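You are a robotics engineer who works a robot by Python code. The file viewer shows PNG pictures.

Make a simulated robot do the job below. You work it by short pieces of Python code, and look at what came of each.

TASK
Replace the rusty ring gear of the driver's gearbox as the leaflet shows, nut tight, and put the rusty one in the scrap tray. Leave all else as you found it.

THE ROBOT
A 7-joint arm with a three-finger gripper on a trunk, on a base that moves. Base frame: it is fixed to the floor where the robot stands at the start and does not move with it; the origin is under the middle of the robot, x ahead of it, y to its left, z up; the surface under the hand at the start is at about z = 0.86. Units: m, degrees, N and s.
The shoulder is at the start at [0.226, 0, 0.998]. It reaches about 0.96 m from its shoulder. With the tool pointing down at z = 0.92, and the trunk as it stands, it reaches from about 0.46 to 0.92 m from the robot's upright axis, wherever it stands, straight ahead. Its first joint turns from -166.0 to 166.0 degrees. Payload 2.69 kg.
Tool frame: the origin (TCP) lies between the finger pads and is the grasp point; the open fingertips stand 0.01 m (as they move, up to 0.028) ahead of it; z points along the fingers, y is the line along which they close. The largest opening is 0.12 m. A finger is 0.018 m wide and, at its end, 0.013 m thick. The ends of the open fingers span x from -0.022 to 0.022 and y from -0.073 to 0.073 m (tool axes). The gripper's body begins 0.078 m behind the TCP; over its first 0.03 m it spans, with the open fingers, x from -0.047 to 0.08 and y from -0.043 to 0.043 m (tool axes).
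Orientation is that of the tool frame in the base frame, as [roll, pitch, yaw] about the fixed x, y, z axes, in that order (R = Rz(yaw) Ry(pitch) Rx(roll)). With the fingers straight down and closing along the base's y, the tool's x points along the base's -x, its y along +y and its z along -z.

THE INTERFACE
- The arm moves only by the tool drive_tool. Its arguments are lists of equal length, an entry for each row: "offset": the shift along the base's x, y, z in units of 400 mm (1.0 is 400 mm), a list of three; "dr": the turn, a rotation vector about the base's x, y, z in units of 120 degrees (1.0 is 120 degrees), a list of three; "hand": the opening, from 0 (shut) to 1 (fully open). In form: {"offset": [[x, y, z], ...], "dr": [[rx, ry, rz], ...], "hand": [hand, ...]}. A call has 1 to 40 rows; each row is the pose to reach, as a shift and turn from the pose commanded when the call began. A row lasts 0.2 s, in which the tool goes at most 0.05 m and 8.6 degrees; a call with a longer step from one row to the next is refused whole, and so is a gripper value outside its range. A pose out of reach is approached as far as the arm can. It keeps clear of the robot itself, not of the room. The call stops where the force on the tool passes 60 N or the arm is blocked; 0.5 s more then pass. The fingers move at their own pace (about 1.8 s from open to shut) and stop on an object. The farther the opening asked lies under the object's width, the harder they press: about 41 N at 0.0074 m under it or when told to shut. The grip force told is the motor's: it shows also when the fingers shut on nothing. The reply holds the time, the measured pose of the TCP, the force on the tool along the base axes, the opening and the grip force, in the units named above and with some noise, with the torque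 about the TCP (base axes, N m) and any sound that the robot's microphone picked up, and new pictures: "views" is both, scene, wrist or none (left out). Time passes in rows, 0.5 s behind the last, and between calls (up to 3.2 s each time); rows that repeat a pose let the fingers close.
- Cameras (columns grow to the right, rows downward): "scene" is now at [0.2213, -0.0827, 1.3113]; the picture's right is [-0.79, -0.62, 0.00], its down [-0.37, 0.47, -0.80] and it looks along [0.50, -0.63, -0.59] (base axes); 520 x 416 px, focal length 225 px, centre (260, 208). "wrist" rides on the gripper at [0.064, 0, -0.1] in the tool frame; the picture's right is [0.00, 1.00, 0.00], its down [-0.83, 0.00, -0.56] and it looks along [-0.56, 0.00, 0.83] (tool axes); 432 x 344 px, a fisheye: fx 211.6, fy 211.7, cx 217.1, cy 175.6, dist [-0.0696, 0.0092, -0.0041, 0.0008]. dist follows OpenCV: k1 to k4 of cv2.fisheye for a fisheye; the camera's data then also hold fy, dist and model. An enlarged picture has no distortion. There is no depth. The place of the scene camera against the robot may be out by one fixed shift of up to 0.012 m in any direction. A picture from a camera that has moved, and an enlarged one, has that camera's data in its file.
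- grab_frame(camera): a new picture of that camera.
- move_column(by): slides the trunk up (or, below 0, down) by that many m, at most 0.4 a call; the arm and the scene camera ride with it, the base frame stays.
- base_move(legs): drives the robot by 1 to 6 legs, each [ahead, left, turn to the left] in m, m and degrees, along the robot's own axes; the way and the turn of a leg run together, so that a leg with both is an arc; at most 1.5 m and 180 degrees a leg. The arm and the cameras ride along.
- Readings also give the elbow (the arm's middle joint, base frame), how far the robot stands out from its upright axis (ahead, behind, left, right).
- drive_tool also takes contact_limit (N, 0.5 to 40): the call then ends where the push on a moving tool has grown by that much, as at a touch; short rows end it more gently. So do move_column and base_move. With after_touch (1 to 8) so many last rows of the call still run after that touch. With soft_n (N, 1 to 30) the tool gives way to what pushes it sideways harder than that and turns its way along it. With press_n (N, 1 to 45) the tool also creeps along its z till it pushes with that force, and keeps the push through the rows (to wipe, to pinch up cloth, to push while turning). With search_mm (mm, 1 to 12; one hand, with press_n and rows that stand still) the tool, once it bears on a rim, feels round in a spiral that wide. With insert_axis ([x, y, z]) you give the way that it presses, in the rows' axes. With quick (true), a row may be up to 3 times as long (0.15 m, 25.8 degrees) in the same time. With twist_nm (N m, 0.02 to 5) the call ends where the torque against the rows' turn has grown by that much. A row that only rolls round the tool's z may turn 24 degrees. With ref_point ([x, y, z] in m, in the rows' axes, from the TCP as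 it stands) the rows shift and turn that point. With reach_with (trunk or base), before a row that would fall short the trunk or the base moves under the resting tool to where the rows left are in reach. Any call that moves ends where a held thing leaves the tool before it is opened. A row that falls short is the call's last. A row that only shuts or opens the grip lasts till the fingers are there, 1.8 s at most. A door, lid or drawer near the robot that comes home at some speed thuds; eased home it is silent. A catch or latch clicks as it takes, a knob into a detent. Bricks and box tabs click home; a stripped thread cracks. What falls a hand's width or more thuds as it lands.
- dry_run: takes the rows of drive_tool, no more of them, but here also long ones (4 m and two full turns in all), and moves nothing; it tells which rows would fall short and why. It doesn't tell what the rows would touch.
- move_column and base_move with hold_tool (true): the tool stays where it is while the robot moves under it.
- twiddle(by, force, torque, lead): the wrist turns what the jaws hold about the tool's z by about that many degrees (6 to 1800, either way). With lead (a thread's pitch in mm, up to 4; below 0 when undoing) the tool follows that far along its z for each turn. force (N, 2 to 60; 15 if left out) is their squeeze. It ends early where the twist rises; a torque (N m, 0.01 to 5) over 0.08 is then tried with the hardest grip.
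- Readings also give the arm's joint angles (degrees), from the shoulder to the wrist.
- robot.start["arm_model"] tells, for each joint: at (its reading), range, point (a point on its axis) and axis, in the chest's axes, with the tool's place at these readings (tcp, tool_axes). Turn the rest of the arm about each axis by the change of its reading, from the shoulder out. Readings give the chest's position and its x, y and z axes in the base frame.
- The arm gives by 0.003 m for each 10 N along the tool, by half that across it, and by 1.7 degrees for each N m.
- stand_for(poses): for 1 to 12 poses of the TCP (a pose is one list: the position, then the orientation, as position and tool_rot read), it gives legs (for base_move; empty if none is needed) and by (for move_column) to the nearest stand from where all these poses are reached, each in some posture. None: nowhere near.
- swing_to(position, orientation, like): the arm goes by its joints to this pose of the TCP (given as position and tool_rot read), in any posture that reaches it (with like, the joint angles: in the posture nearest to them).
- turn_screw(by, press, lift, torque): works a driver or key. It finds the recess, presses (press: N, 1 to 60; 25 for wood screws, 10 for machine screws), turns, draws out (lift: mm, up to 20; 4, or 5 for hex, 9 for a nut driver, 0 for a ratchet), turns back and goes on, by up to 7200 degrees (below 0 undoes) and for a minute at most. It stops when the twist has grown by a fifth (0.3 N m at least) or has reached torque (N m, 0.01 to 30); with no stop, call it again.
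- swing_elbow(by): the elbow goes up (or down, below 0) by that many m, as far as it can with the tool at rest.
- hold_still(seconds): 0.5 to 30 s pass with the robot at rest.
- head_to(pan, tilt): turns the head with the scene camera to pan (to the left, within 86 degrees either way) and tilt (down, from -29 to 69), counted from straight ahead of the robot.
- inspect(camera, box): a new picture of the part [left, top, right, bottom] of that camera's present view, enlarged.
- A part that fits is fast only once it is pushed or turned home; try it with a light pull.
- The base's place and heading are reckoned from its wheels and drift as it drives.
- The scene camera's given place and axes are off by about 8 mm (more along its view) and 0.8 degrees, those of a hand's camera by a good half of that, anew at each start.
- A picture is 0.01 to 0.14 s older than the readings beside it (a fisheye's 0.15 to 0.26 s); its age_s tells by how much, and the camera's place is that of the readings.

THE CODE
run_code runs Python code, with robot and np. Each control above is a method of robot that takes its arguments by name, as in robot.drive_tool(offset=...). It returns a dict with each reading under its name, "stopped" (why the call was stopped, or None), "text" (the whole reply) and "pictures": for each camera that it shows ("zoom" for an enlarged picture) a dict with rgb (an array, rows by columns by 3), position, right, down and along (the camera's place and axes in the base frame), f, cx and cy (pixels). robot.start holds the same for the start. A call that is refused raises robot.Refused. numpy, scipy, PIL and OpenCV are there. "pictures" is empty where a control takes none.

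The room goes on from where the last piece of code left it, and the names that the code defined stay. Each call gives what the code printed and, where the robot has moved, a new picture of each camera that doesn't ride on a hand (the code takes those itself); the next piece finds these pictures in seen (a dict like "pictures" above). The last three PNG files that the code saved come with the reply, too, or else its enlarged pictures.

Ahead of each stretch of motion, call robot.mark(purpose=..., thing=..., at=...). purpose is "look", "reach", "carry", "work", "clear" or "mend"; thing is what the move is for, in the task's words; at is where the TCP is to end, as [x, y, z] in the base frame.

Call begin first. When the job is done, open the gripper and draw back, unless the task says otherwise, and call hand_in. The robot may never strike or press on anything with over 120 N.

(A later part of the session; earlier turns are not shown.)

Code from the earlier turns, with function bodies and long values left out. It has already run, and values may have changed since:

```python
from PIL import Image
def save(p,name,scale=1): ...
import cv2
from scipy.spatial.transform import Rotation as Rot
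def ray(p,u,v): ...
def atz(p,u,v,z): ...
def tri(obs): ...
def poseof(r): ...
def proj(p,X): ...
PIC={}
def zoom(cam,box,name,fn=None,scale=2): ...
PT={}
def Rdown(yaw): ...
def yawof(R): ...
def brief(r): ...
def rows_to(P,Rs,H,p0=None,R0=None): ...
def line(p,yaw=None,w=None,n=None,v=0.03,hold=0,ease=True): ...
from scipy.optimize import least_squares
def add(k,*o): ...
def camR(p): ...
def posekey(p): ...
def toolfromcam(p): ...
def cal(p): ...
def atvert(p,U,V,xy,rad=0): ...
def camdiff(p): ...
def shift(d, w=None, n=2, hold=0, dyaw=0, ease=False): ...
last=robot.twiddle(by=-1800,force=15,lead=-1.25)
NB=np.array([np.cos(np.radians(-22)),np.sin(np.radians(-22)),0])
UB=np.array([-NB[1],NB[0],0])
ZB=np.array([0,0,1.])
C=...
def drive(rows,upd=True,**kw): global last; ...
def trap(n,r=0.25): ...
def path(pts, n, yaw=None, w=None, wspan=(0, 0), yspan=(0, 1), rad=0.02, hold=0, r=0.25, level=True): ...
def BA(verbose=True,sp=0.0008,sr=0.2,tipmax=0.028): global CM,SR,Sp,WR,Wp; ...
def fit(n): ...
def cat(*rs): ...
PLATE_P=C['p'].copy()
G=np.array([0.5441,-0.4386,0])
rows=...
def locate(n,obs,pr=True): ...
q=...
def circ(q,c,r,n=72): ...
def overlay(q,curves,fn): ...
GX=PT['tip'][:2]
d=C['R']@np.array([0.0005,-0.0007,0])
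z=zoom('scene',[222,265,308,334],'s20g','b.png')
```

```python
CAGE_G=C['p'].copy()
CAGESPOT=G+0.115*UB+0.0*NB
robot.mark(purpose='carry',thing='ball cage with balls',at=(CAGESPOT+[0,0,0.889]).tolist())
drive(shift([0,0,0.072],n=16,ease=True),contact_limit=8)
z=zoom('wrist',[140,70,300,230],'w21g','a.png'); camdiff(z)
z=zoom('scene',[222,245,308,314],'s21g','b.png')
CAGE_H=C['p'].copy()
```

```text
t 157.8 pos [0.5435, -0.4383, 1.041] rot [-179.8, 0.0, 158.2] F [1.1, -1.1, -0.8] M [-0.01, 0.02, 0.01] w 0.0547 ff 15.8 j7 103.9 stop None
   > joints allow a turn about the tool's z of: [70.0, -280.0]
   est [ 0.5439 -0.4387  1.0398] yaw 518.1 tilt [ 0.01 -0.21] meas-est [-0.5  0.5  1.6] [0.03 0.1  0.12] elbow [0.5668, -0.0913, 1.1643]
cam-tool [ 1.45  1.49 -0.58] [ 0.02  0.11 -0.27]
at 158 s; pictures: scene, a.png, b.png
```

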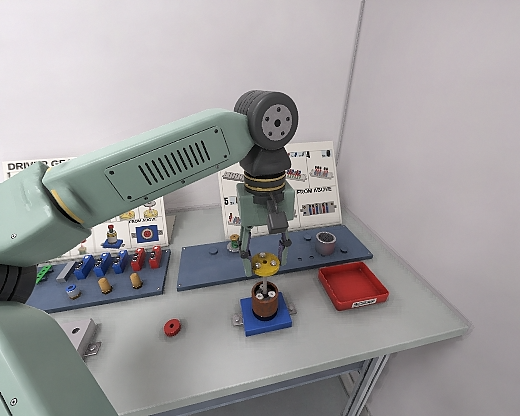

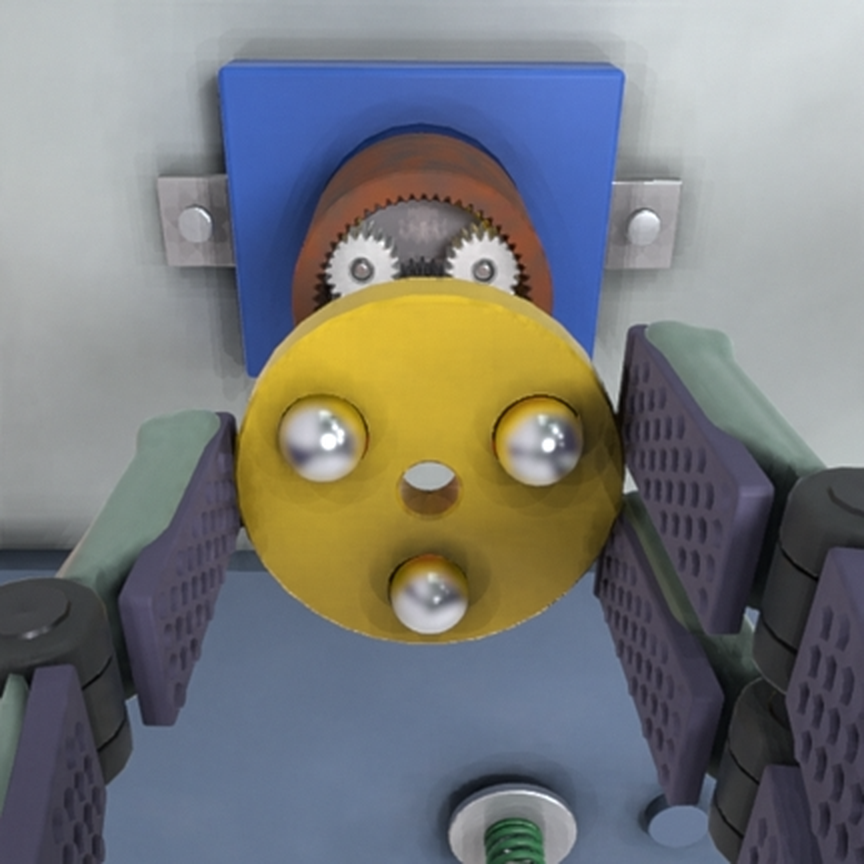

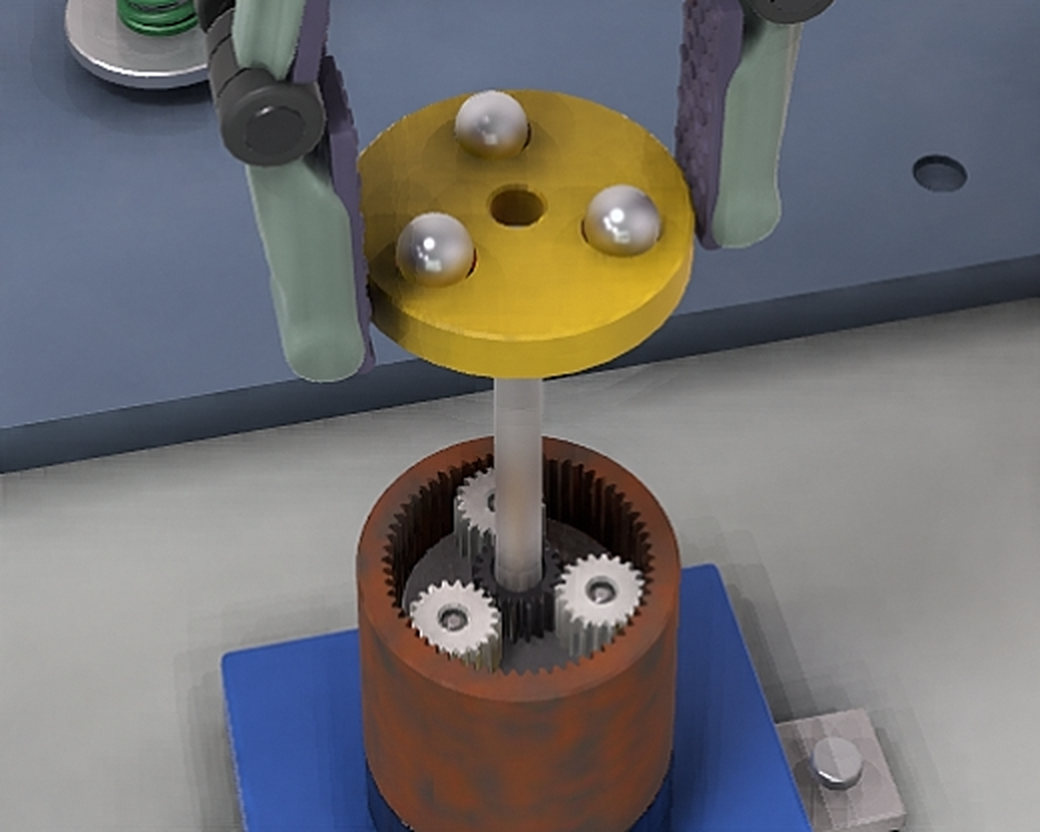

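```python
CAGESPOT=G+0.122*UB+0.06*NB
robot.mark(purpose='carry',thing='ball cage with balls',at=(CAGESPOT+[0,0,0.889]).tolist())
rows=path([CAGESPOT+[0,0,1.05],CAGESPOT+[0,0,0.897]],20,rad=[0.07],r=0.35,level=False)
print((np.array(rows['offset'])*0.4@np.c_[NB,UB,ZB]).round(3)[::2])
drive(rows)
drive(shift([0,0,-0.014],n=10),contact_limit=2.5)
z=zoom('wrist',[140,70,300,230],'w22c','a.png')
z=zoom('scene',[160,265,246,334],'s22c','b.png')
```

```text
[[ 0.001  0.001  0.   ]
 [ 0.006  0.012  0.001]
 [ 0.016  0.032  0.003]
 [ 0.031  0.063  0.005]
 [ 0.048  0.098 -0.002]
 [ 0.059  0.119 -0.033]
 [ 0.06   0.122 -0.073]
 [ 0.06   0.122 -0.107]
 [ 0.06   0.122 -0.13 ]
 [ 0.06   0.122 -0.141]]
t 162.1 pos [0.6448, -0.3484, 0.8982] rot [179.9, 0.4, 158.0] F [-0.3, 0.1, -1.2] M [-0.03, 0.0, 0.02] w 0.0547 ff 15.9 j7 121.7 stop None
   > joints allow a turn about the tool's z of: [50.0, -160.0]
   est [ 0.6453 -0.3481  0.8973] yaw 518.1 tilt [ 0.06 -0.19] meas-est [-0.6 -0.4  1.2] [ 0.15 -0.4  -0.09] elbow [0.5501, -0.0025, 1.0735]
t 164.4 pos [0.6449, -0.3477, 0.8891] rot [179.9, 0.4, 158.0] F [0.5, -0.5, 0.7] M [0.01, 0.02, -0.05] w 0.0547 ff 15.4 j7 121.5 stop stopped in row 9: the force on the tool changed by as much as was asked; the commanded pose now lies on the row's line, as far along as the tool got
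   > joints allow a turn about the tool's z of: [50.0, -300.0]
   > stopped in row 9: the force on the tool changed by as much as was asked; the commanded pose now lies on the row's line, as far along as the tool got
   est [ 0.6452 -0.348   0.8891] yaw 518.1 tilt [ 0.1  -0.17] meas-est [-0.4  0.4  0. ] [ 0.13 -0.35 -0.08] elbow [0.5528, -0.0041, 1.0657]
at 164 s; pictures: scene, a.png, b.png
```

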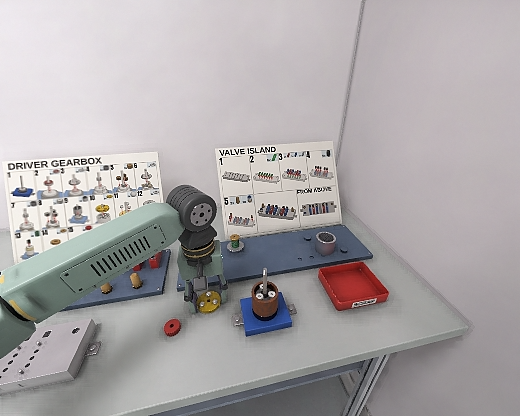

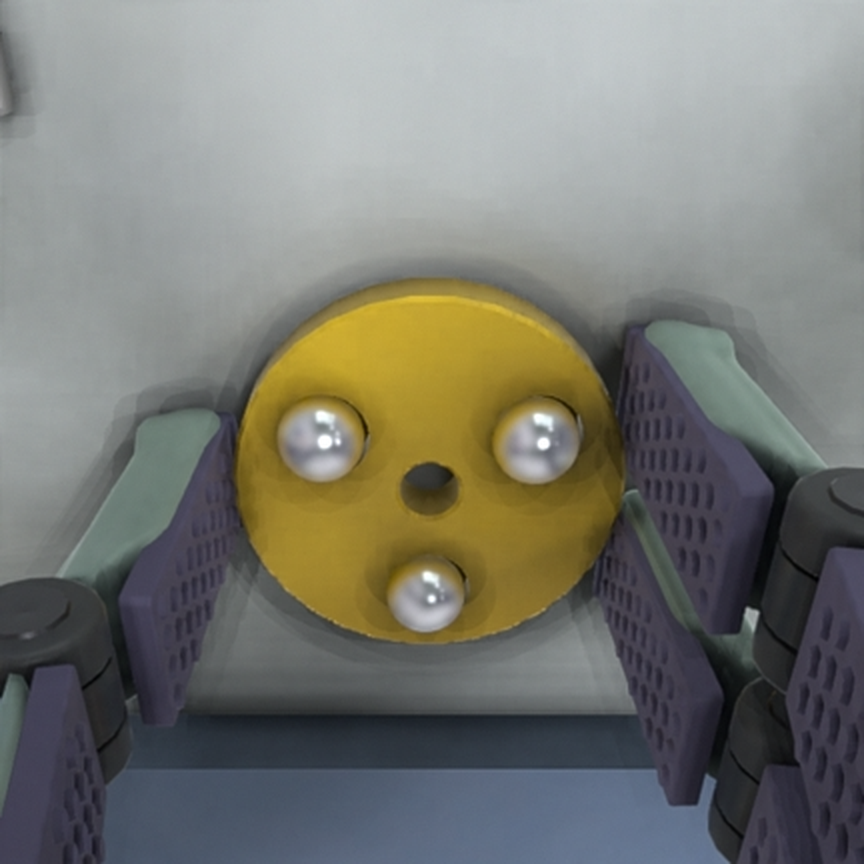

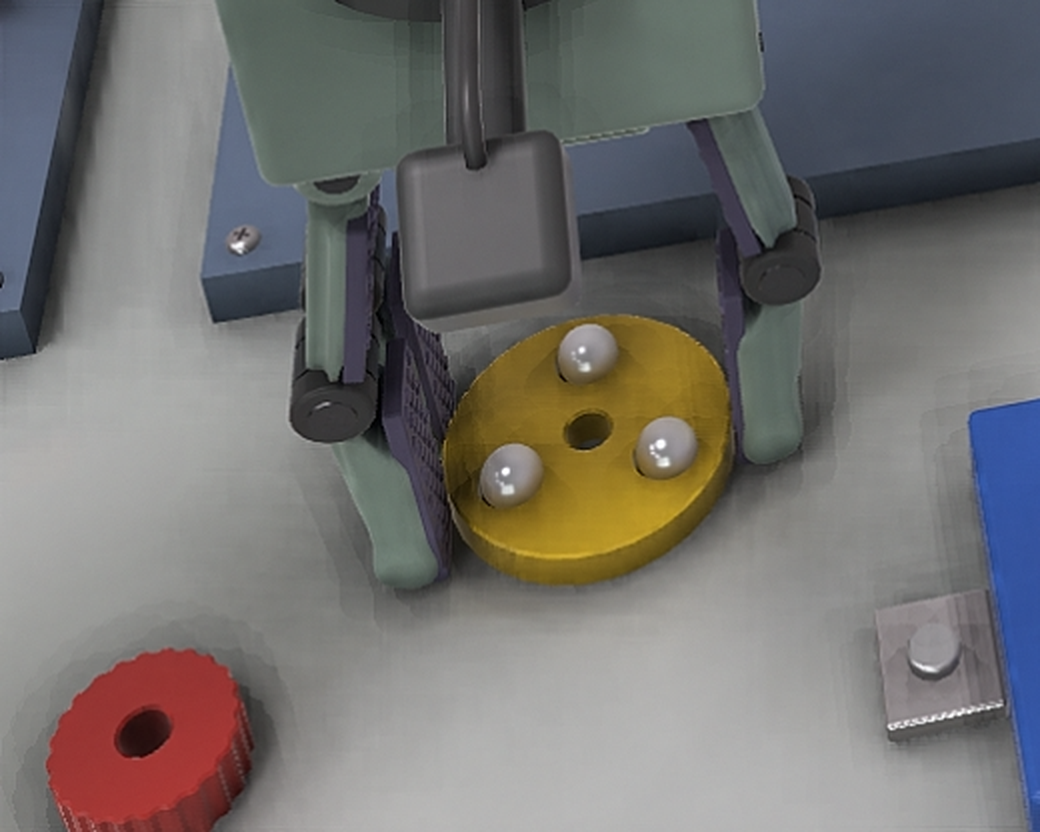

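```python
CAGE_P=C['p'].copy()
robot.mark(purpose='clear',thing='ball cage with balls',at=(CAGE_P+[0,0,0.03]).tolist())
drive(shift([0,0,0],w=0.068,n=1))
z=zoom('wrist',[140,70,300,230],'w23c')
robot.mark(purpose='reach',thing='rusty ring gear',at=(G+[0,0,0.944]).tolist())
G=np.array([0.5439,-0.4387,0])
rows=path([CAGE_P*[1,1,0]+[0,0,1.045],G+[0,0,1.055],G+[0,0,0.944]],20,w=0.070,wspan=(0.2,0.5),rad=[0.07,0.04],level=False)
print(((np.array(rows['offset'])*0.4+C['p']-G)@np.c_[NB,UB,ZB]).round(3)[5:15])
drive(rows)
z=zoom('wrist',[140,70,300,230],'w24g','a.png'); camdiff(z)
z=zoom('wrist',[172,125,268,221],'w24r','b.png')
z=zoom('scene',[222,265,308,334],'s24g','c.png')
```

```text
t 165.1 pos [0.6449, -0.3477, 0.8891] rot [179.9, 0.4, 158.0] F [0.1, -0.5, 0.7] M [0.02, -0.03, 0.02] w 0.0685 ff 0.0 j7 121.5 stop None
   > mean force: [-0.05, -0.32, 0.07]
   > joints allow a turn about the tool's z of: [50.0, -300.0]
   est [ 0.6451 -0.3479  0.8891] yaw 518.1 tilt [ 0.14 -0.16] meas-est [-0.3  0.3  0. ] [ 0.12 -0.31 -0.07] elbow [0.5528, -0.0041, 1.0657]
[[0.06  0.122 0.974]
 [0.059 0.12  0.998]
 [0.055 0.112 1.02 ]
 [0.048 0.097 1.038]
 [0.038 0.078 1.047]
 [0.028 0.056 1.05 ]
 [0.017 0.034 1.052]
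 [0.007 0.013 1.048]
 [0.001 0.001 1.029]
 [0.    0.    1.004]]
t 169.5 pos [0.5436, -0.4381, 0.9431] rot [179.9, 0.0, 158.1] F [-1.6, 0.2, -0.4] M [0.0, 0.02, -0.02] w 0.0692 ff 0.0 j7 102.6 stop None
   > joints allow a turn about the tool's z of: [70.0, -280.0]
   est [ 0.5438 -0.4386  0.9438] yaw 518.1 tilt [ 0.12 -0.13] meas-est [-0.3  0.6 -0.9] [0.25 0.1  0.04] elbow [0.5714, -0.0806, 1.1373]
cam-tool [-0.12  1.41  0.18] [-0.06 -0.02 -0.28]
at 170 s; pictures: scene, a.png, b.png, c.png
```

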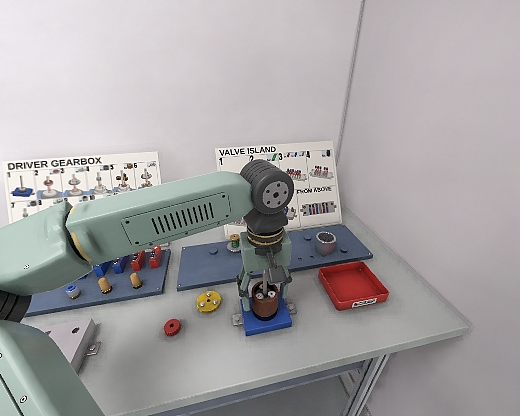

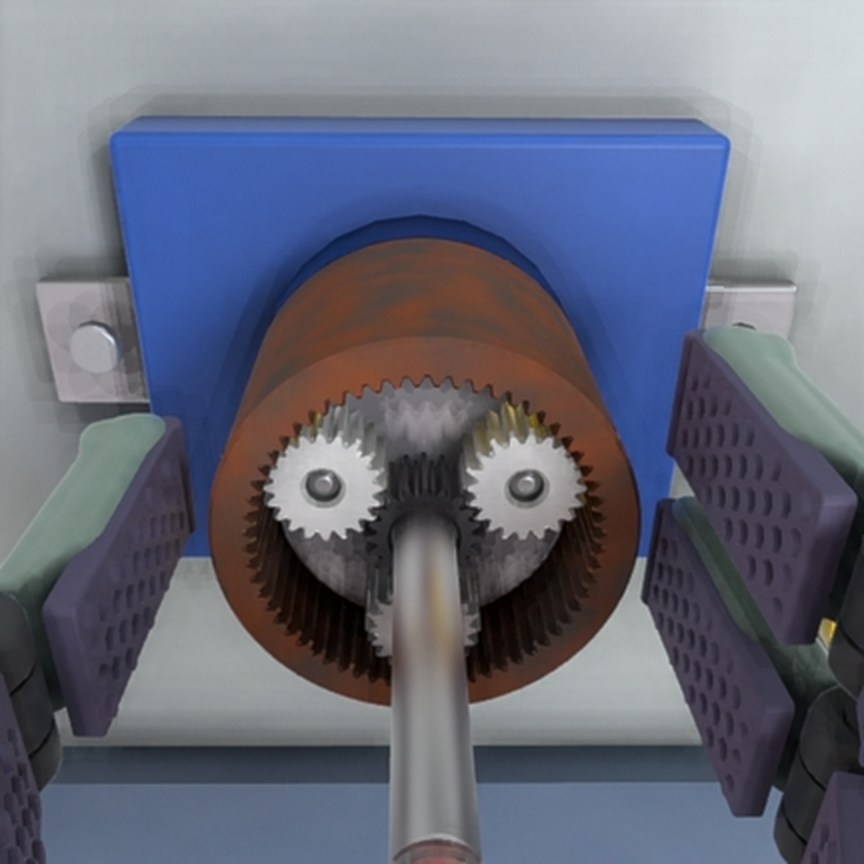

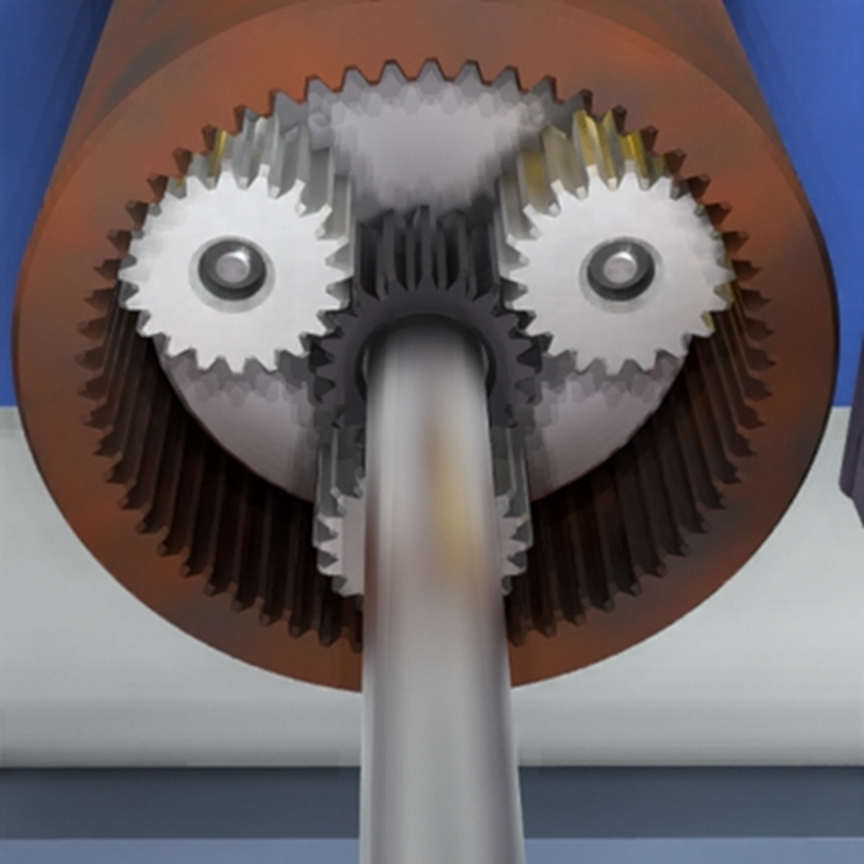

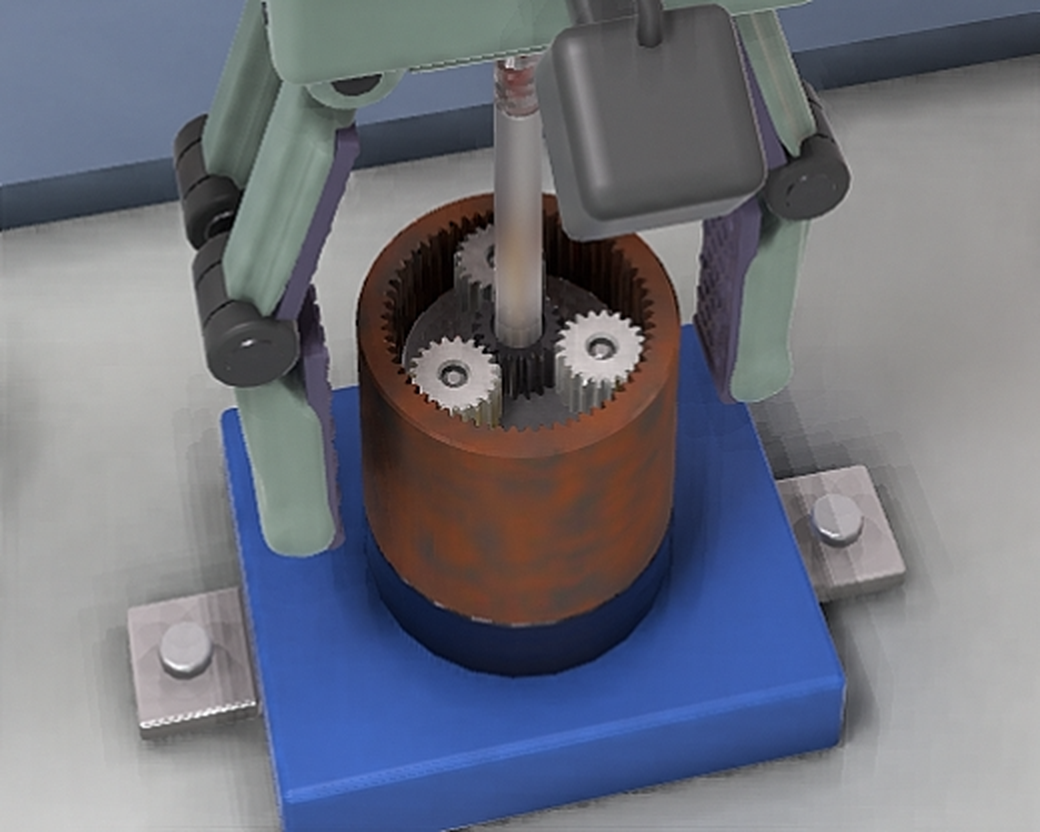

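```python
from scipy.ndimage import map_coordinates, gaussian_filter
def sample(q,X,img=None):
    uv=proj(q,X.reshape(-1,3))-0.5; im=np.asarray(q['rgb'],float) if img is None else img
    return np.stack([map_coordinates(im[...,c],[uv[:,1],uv[:,0]],order=1,mode='nearest') for c in range(3)],-1).reshape(X.shape)
def rectify(q,c,half=0.032,n=800,ex=None):
    ex=-UB if ex is None else ex; ey=np.cross(ZB,ex); g=np.linspace(-half,half,n)
    X=np.array(c)+g[None,:,None]*ex-g[:,None,None]*ey
    return sample(q,X).astype(np.uint8)
def fitcirc(q,c,r,angs,win=0.0012,freer=True,pr=True):
    c=np.array(c,float); a=np.radians(angs); E=np.c_[np.cos(a),np.sin(a),0*a]; img=gaussian_filter(np.asarray(q['rgb'],float),(0.7,0.7,0))
    for it in range(3):
        t=np.linspace(-win,win,49); S=sample(q,c+E[:,None,:]*(r+t)[None,:,None],img)
        g=np.linalg.norm(np.gradient(S,axis=1),axis=2); g=gaussian_filter(g,(0,1.5)); i=g.argmax(1); P=c+E*(r+t[i])[:,None]
        f=lambda x:(np.hypot(P[:,0]-x[0],P[:,1]-x[1])-(x[2] if freer else r))*1000
        s=least_squares(f,[c[0],c[1],r],loss='cauchy',f_scale=0.08,x_scale=0.001); c[:2]=s.x[:2]; r=s.x[2] if freer else r; win=max(win*0.6,0.0006)
    if pr: print('circle',c,'r %.2f'%(r*1000),'med res %.3f'%np.median(np.abs(s.fun)),'in tool',(q['tR'].T@(c-q['tp'])*1000).round(2))
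    return c,r
def phase(q,c,r0,r1,angs,Ns=range(40,80),pr=True):
    a=np.radians(angs); E=np.c_[np.cos(a),np.sin(a),0*a]; t=np.linspace(r0,r1,7)
    S=sample(q,np.array(c)+E[:,None,:]*t[None,:,None]).mean(1)
    return a,S
q=locate('w24g',dict(tabR=(95,348),cFL=(729,141),cFR=(112,138)))
c,r=fitcirc(q,[*GX,0.9385],0.028,np.r_[np.arange(-10,80,3),np.arange(240,325,3)])
q2=dict(PIC['w24r']); q2['tp'],q2['tR']=q['tp'],q['tR']; q2=cal(q2); Q24=q2
c,r=fitcirc(q2,[*GX,0.9385],0.028,np.r_[np.arange(-10,80,3),np.arange(240,325,3),np.arange(110,210,3)],win=0.0008)
RING_OLD=c
Image.fromarray(rectify(q2,c)).save('a.png')
```

```text
w24g tool [ 0.5453 -0.4381  0.9433] d [ 1.47  0.46 -0.46] [ 0.05 -0.01 -0.08] res 0.2 tip in tool [ -0.3   -0.65 -58.09] axis@0.95 [-0.15 -0.63 -1.68]
circle [ 0.5449 -0.4384  0.9385] r 27.87 med res 0.029 in tool [ 0.26 -0.48  4.81]
circle [ 0.5448 -0.4384  0.9385] r 27.95 med res 0.026 in tool [ 0.33 -0.48  4.81]
at 170 s; pictures: a.png
```

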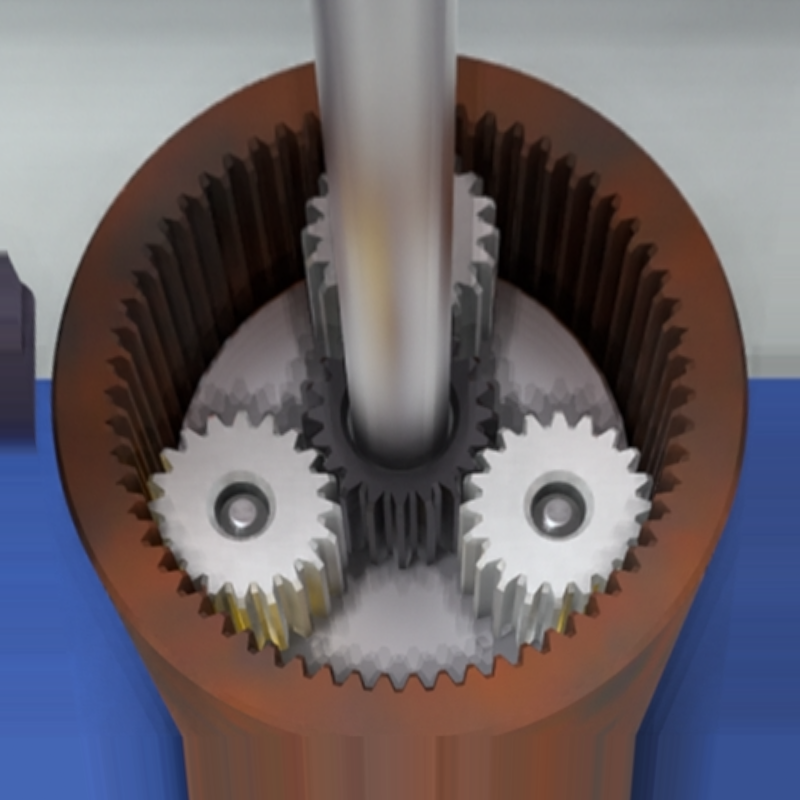

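```python
def toothphase(q,c,chan,spans,N=None,r0=0.0222,r1=0.0230):
    out=[]
    for lo,hi in spans:
        a,S=phase(q,c,r0,r1,np.arange(lo,hi,0.2)); s=chan(S); s=s-gaussian_filter(s,30); w=np.hanning(len(s))
        Ns=np.arange(45,75,0.25); F=np.array([np.sum(w*s*np.exp(-1j*n*a)) for n in Ns]); nb=Ns[np.abs(F).argmax()]
        n=N or round(nb); f=np.sum(w*s*np.exp(-1j*n*a)); ph=(-np.degrees(np.angle(f))/n)%(360/n)
        out.append((lo,hi,float(nb),round(float(ph),2),round(float(abs(f)/w.sum()),1)))
    return out
rust=lambda S:S[:,0]-S[:,2]
print(toothphase(Q24,RING_OLD,rust,[(100,215),(130,190),(0,90),(230,320)]))
d=C['R']@np.array([0.0001,-0.0006,0]); d[2]=0.0005
drive(cat(shift(d,w=0.062,n=1),shift([0,0,0],w=0.050,n=1,hold=3)))
z=zoom('wrist',[140,70,300,230],'w25g','a.png'); camdiff(z)
z=zoom('wrist',[172,125,268,221],'w25r','b.png')
```

```text
[(100, 215, 59.25, 2.09, 14.9), (130, 190, 59.5, 4.78, 18.0), (0, 90, 60.25, 4.56, 3.0), (230, 320, 60.25, 5.64, 4.9)]
t 171.3 pos [0.5445, -0.4396, 0.9432] rot [180.0, 0.0, 158.1] F [0.0, -0.7, 0.0] M [0.05, -0.01, 0.03] w 0.0546 ff 23.6 j7 102.6 stop None
   > mean force: [-0.25, -0.4, 0.3]
   > joints allow a turn about the tool's z of: [70.0, -280.0]
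   est [ 0.5437 -0.4392  0.9441] yaw 518.1 tilt [ 0.11 -0.12] meas-est [ 1.  -0.5 -1.1] [0.13 0.12 0.03] elbow [0.5725, -0.0799, 1.1393]
cam-tool [ 1.58  0.35 -1.68] [ 0.01  0.02 -0.29]
at 171 s; pictures: scene, a.png, b.png
```

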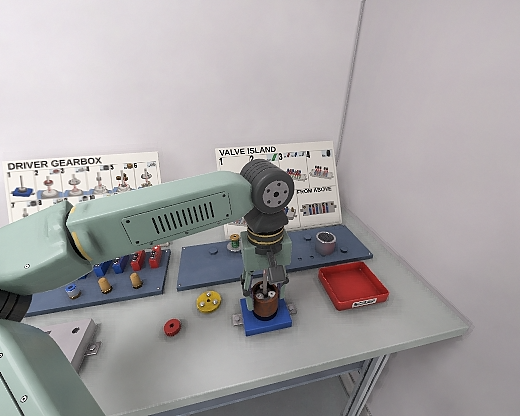

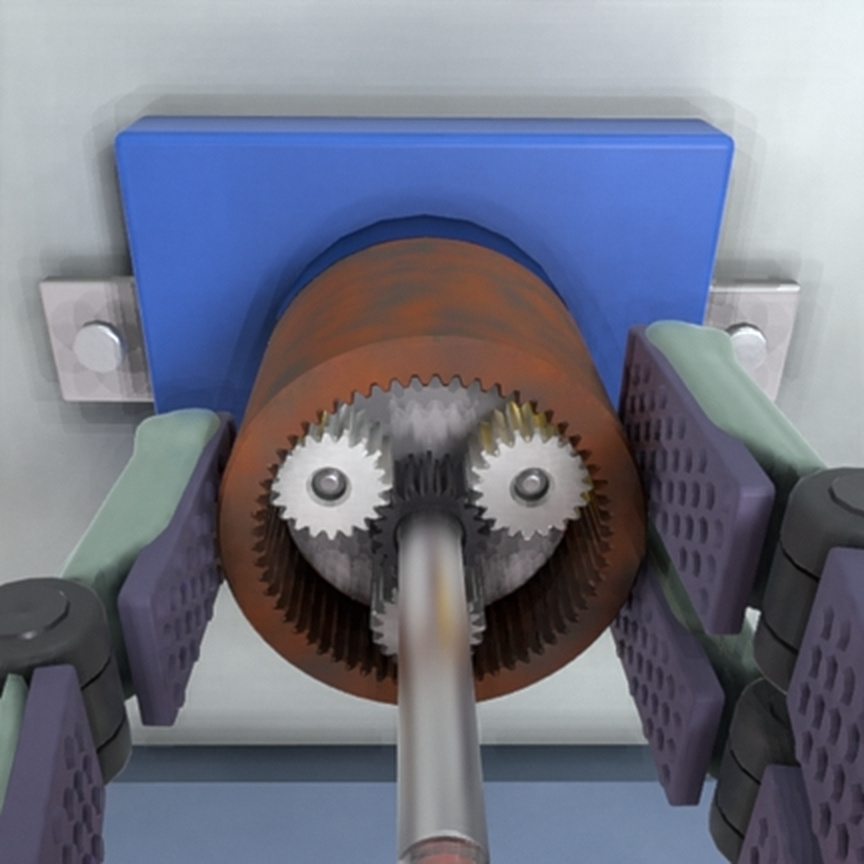

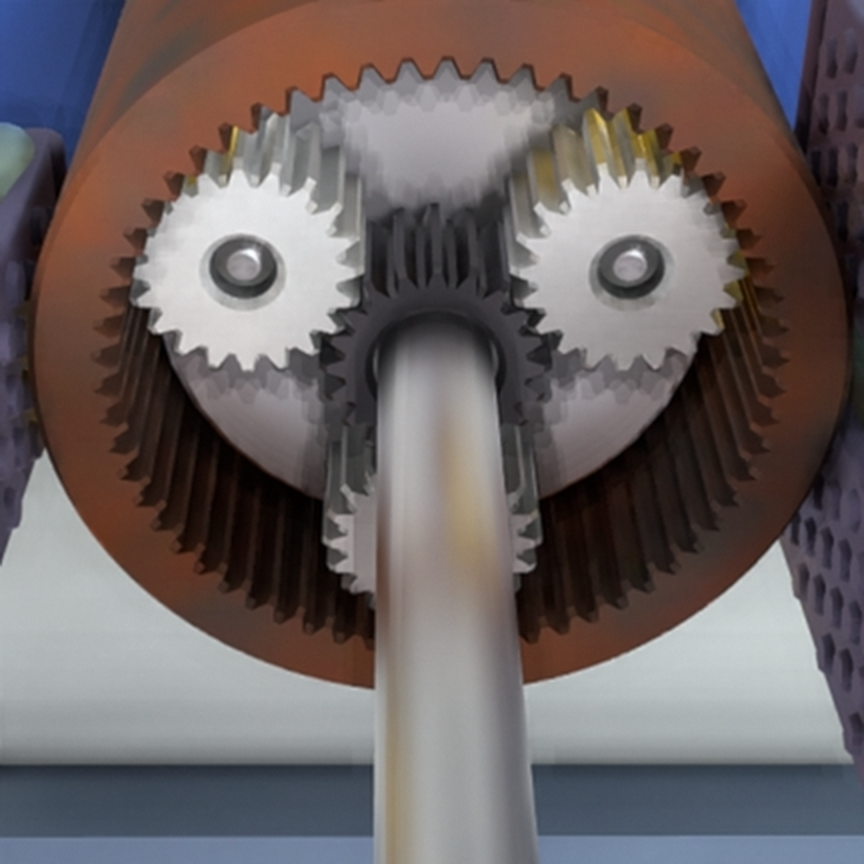

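```python
RING_G=C['p'].copy(); RING_GR=C['R'].copy()
robot.mark(purpose='carry',thing='rusty ring gear',at=[0.48,-0.645,0.913])
drive(shift([0,0,0.014],n=6),contact_limit=8)
z=zoom('wrist',[140,70,300,230],'w26g','a.png'); camdiff(z)
z=zoom('scene',[222,265,308,334],'s26g','b.png')
```

```text
t 172.9 pos [0.5444, -0.4401, 0.9589] rot [180.0, 0.0, 158.1] F [-0.4, -0.4, -2.2] M [-0.01, -0.04, 0.01] w 0.0546 ff 23.8 j7 102.8 stop None
   > joints allow a turn about the tool's z of: [70.0, -280.0]
   est [ 0.5438 -0.4393  0.9582] yaw 518.1 tilt [ 0.1 -0.1] meas-est [ 0.7 -0.9  0.8] [0.12 0.11 0.03] elbow [0.5683, -0.0808, 1.1456]
cam-tool [2.47 1.04 0.87] [-0.13  0.06 -0.31]
at 173 s; pictures: scene, a.png, b.png
```

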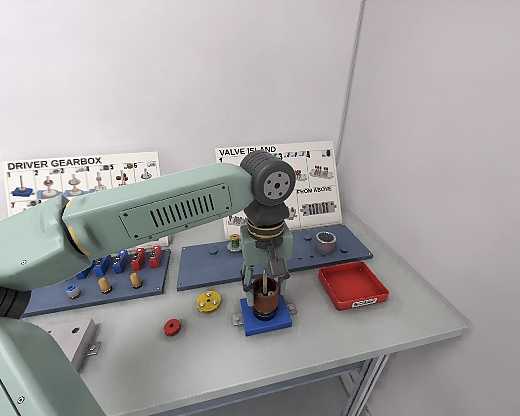

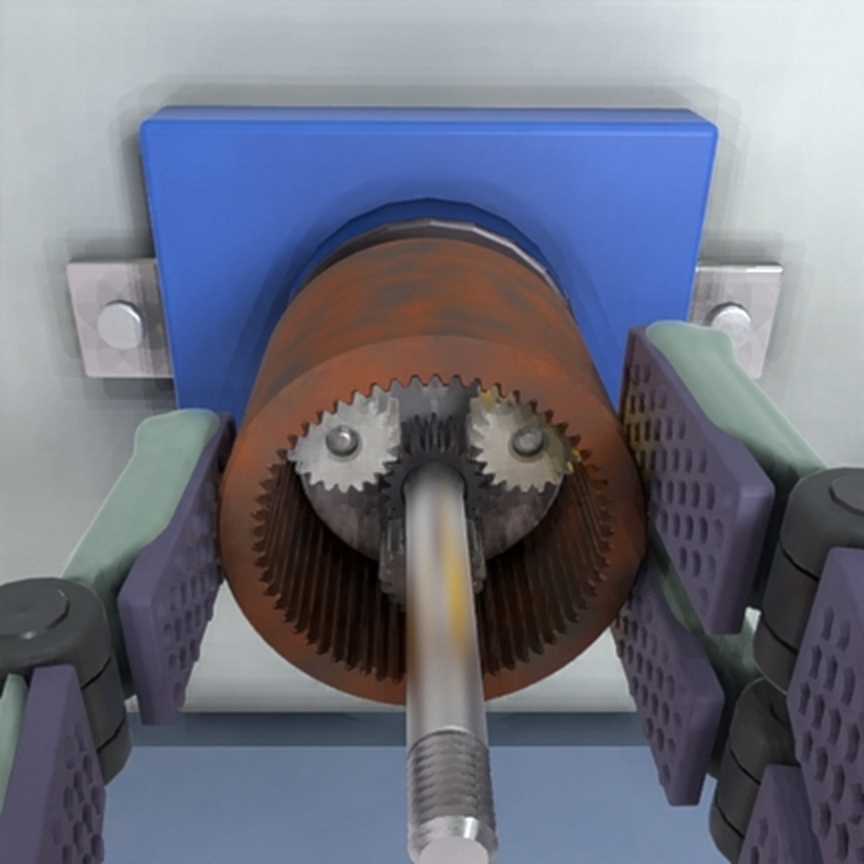

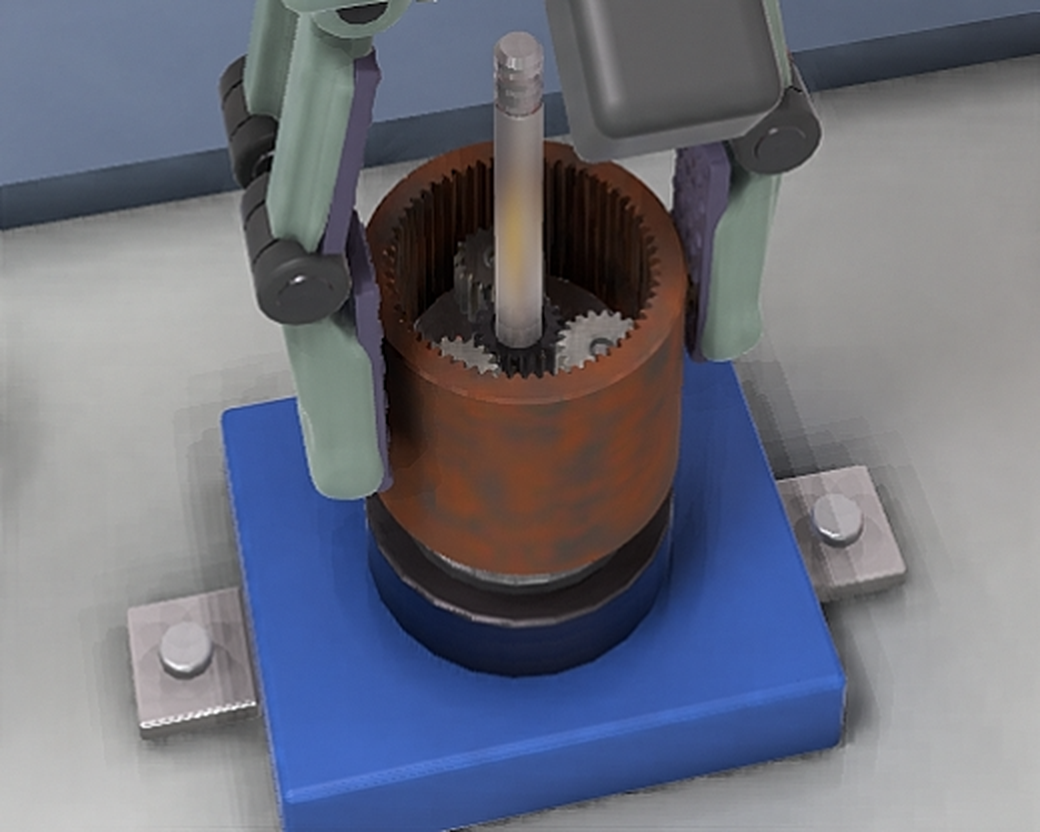

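```python
drive(shift([0,0,0.034],n=8),contact_limit=8)
z=zoom('wrist',[140,70,300,230],'w27g','a.png'); camdiff(z)
z=zoom('scene',[222,265,308,334],'s27g','b.png')
RING_H1=C['p'].copy()
```

```text
t 175.0 pos [0.5447, -0.4391, 0.991] rot [180.0, -0.1, 158.1] F [-0.1, -0.2, -2.6] M [0.01, 0.03, 0.01] w 0.0546 ff 23.5 j7 104.0 stop None
   > joints allow a turn about the tool's z of: [70.0, -280.0]
   est [ 0.544  -0.4393  0.992 ] yaw 518.1 tilt [ 0.08 -0.09] meas-est [ 0.9  0.2 -1.2] [0.14 0.19 0.03] elbow [0.5629, -0.0849, 1.1578]
cam-tool [ 2.75  0.09 -0.62] [-0.11  0.05 -0.19]
at 175 s; pictures: scene, a.png, b.png
```

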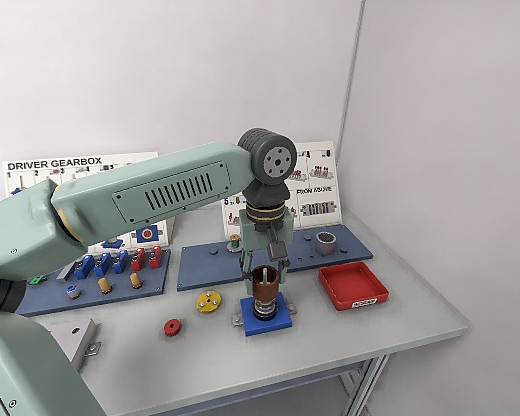

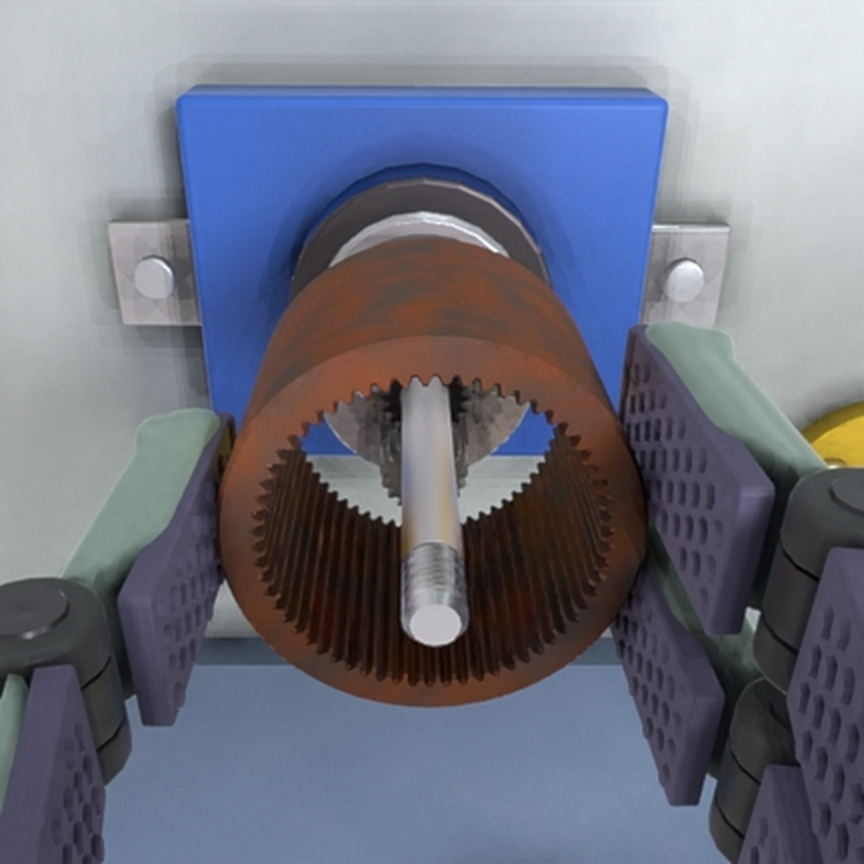

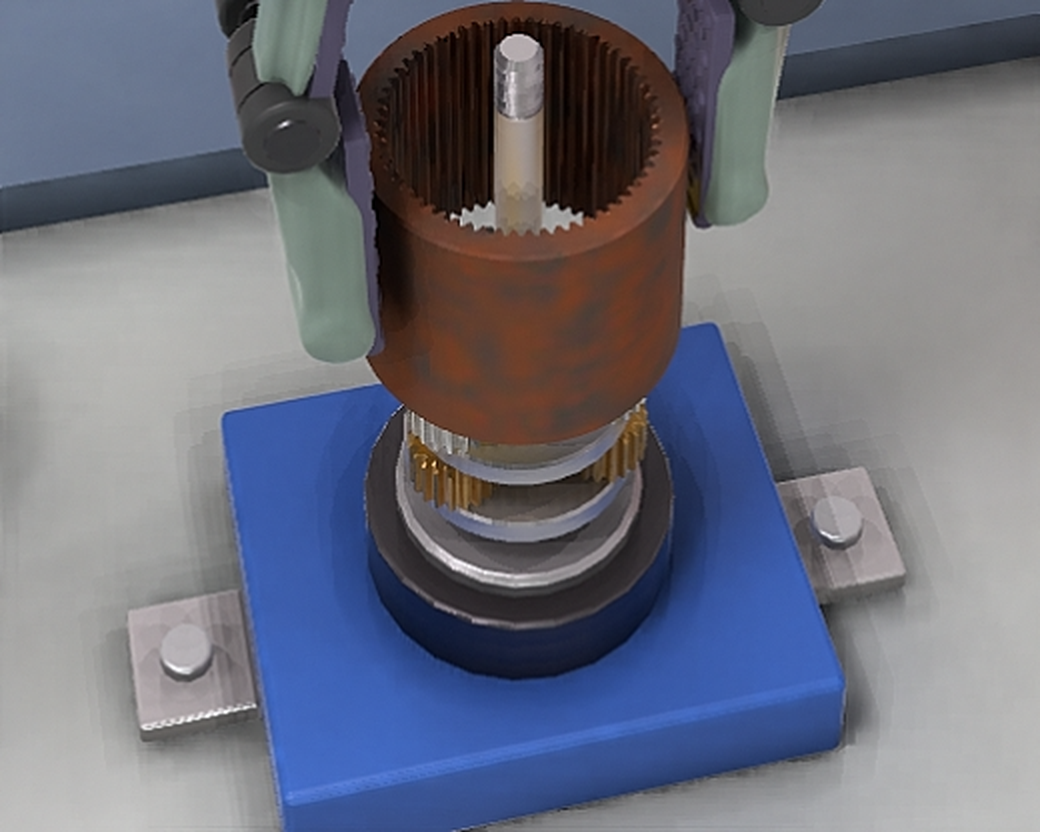

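```python
q=cal(PIC['s2t'])
rim=np.array([atz(q,u/2,v/2,0.886) for u,v in [(112,213),(645,130),(972,520),(365,643)]]); print(rim, rim@np.c_[NB,UB])
print([atz(q,u/2,v/2,0.86)@np.c_[NB,UB] for u,v in [(342,735),(925,618),(102,325)]])
TRAY=rim.mean(0)*[1,1,0]; print(TRAY)
robot.mark(purpose='carry',thing='rusty ring gear',at=(TRAY+[0,0,0.913]).tolist())
rows=path([C['p']*[1,1,0]+[0,0,1.085],TRAY+[0,0,1.07],TRAY+[0,0,0.924]],22,rad=[0.028,0.10],r=0.25,level=False)
print(((np.array(rows['offset'])*0.4+C['p']-G)@np.c_[NB,UB,ZB]).round(3)[2:18])
print(robot.dry_run(**rows)['text'])
```

```text
[[ 0.5607 -0.6253  0.886 ]
 [ 0.51   -0.7435  0.886 ]
 [ 0.4099 -0.6996  0.886 ]
 [ 0.4582 -0.5817  0.886 ]] [[ 0.7541 -0.3697]
 [ 0.7514 -0.4983]
 [ 0.6422 -0.4951]
 [ 0.6428 -0.3677]]
[array([ 0.6425, -0.3675]), array([ 0.641 , -0.4918]), array([ 0.7467, -0.3672])]
[ 0.4847 -0.6625  0.    ]
[[ 0.    -0.001  1.013]
 [ 0.    -0.001  1.029]
 [ 0.    -0.001  1.05 ]
 [ 0.001 -0.005  1.075]
 [ 0.004 -0.028  1.083]
 [ 0.007 -0.054  1.082]
 [ 0.01  -0.079  1.08 ]
 [ 0.013 -0.104  1.078]
 [ 0.016 -0.13   1.077]
 [ 0.02  -0.155  1.073]
 [ 0.023 -0.179  1.065]
 [ 0.025 -0.2    1.051]
 [ 0.027 -0.216  1.031]
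 [ 0.028 -0.225  1.008]
 [ 0.029 -0.229  0.982]
 [ 0.029 -0.23   0.961]]
every row is in reach
at 175 s; pictures: scene
```

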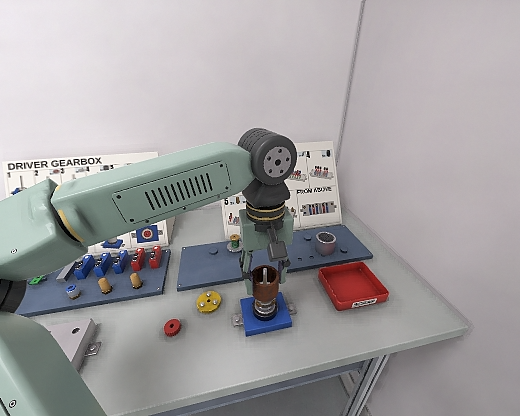

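```python
drive(rows)
print(last['joint angles'],last['chest position'])
z=zoom('scene',[222,265,308,334],'s28g','b.png')
z=zoom('scene',[295,235,400,319],'s28t','a.png')
```

```text
t 179.7 pos [0.4854, -0.6638, 0.9232] rot [-179.8, 0.2, 158.1] F [-0.1, -0.4, -3.2] M [-0.01, 0.02, 0.06] w 0.0546 ff 23.7 j7 89.7 stop None
   > joints allow a turn about the tool's z of: [80.0, -260.0]
   est [ 0.4849 -0.6629  0.9238] yaw 518.1 tilt [ 0.08 -0.11] meas-est [ 0.7 -1.3 -0.8] [-0.17 -0.04  0.02] elbow [0.5888, -0.3164, 1.1186]
[-10.0, 108.6, 82.4, 98.0, 70.6, 94.4, 89.7] [0.1725, -0.1756, 0.999]
at 180 s; pictures: scene, b.png, a.png
```

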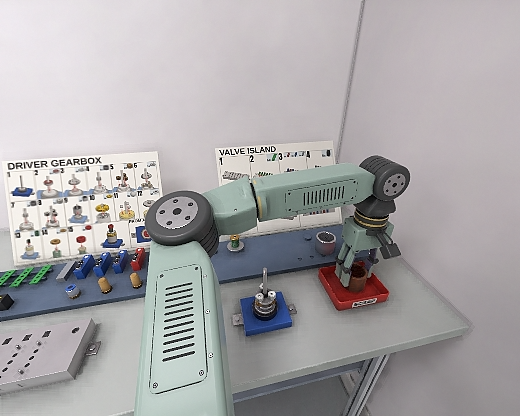

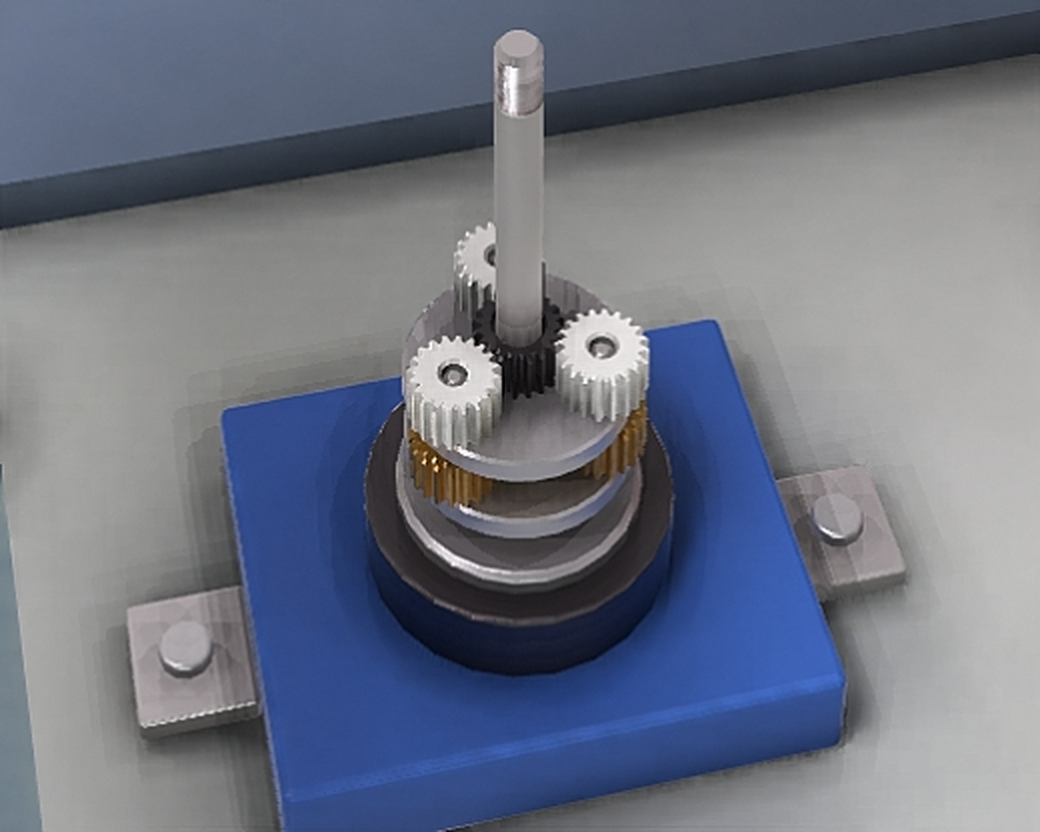

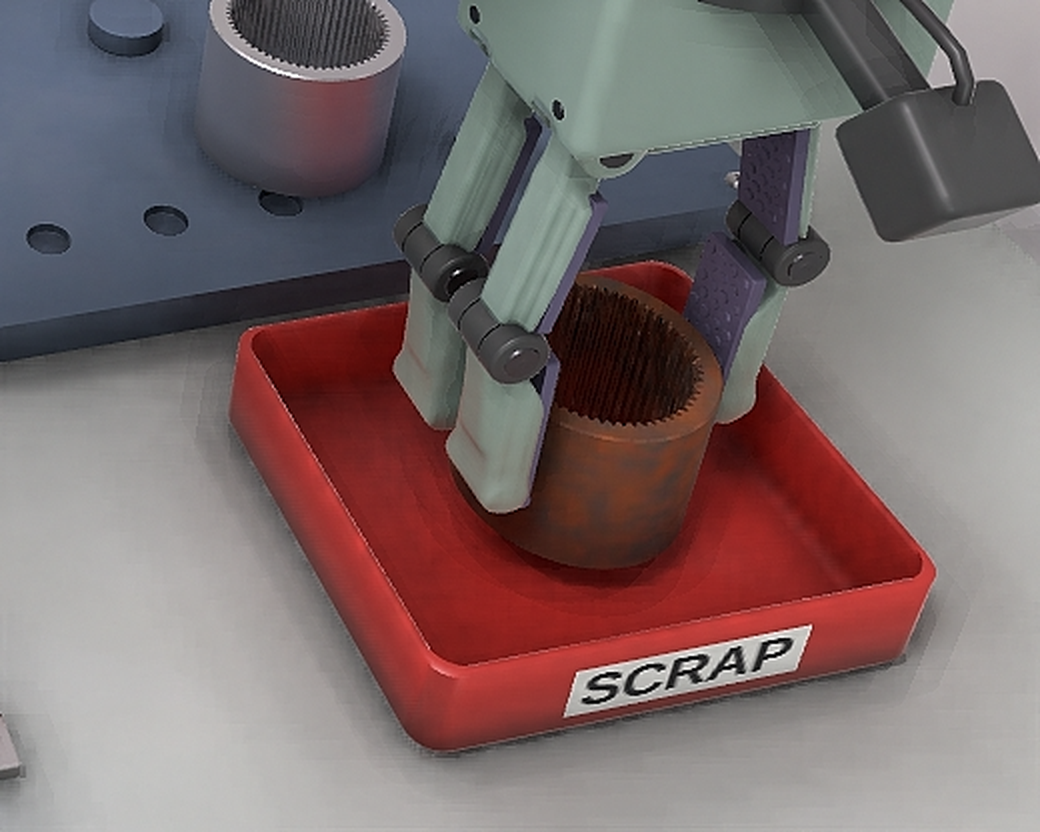

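```python
drive(shift([0,0,-0.018],n=8),contact_limit=3.5)
robot.mark(purpose='clear',thing='rusty ring gear',at=(C['p']+[0,0,0.04]).tolist())
drive(shift([0,0,0],w=0.072,n=1))
W=robot.grab_frame(camera='wrist')['pictures']['wrist']; save(W,'a.png',2)
z=zoom('scene',[298,222,358,270],'s29r','b.png')
```

```text
t 181.6 pos [0.4858, -0.6625, 0.9131] rot [-179.8, 0.2, 158.1] F [0.5, 0.3, -2.1] M [0.05, -0.02, 0.01] w 0.0546 ff 24.0 j7 89.4 stop stopped in row 7: the force on the tool changed by as much as was asked; the commanded pose now lies on the row's line, as far along as the tool got
   > joints allow a turn about the tool's z of: [80.0, -260.0]
   > stopped in row 7: the force on the tool changed by as much as was asked; the commanded pose now lies on the row's line, as far along as the tool got
   est [ 0.4852 -0.6628  0.9131] yaw 518.1 tilt [ 0.08 -0.12] meas-est [0.9 0.4 0. ] [-0.15 -0.03  0.02] elbow [0.5912, -0.3149, 1.1153]
t 182.4 pos [0.4858, -0.6625, 0.9132] rot [-179.8, 0.2, 158.1] F [0.6, -0.2, 0.1] M [0.01, 0.02, -0.03] w 0.0715 ff 0.4 j7 89.4 stop None
   > mean force: [-0.22, -0.26, -1.0]
   > joints allow a turn about the tool's z of: [80.0, -260.0]
   est [ 0.4853 -0.6627  0.9131] yaw 518.1 tilt [ 0.09 -0.14] meas-est [0.6 0.3 0.1] [-0.14 -0.03  0.02] elbow [0.5912, -0.3149, 1.1153]
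at 182 s; pictures: scene, a.png, b.png
```

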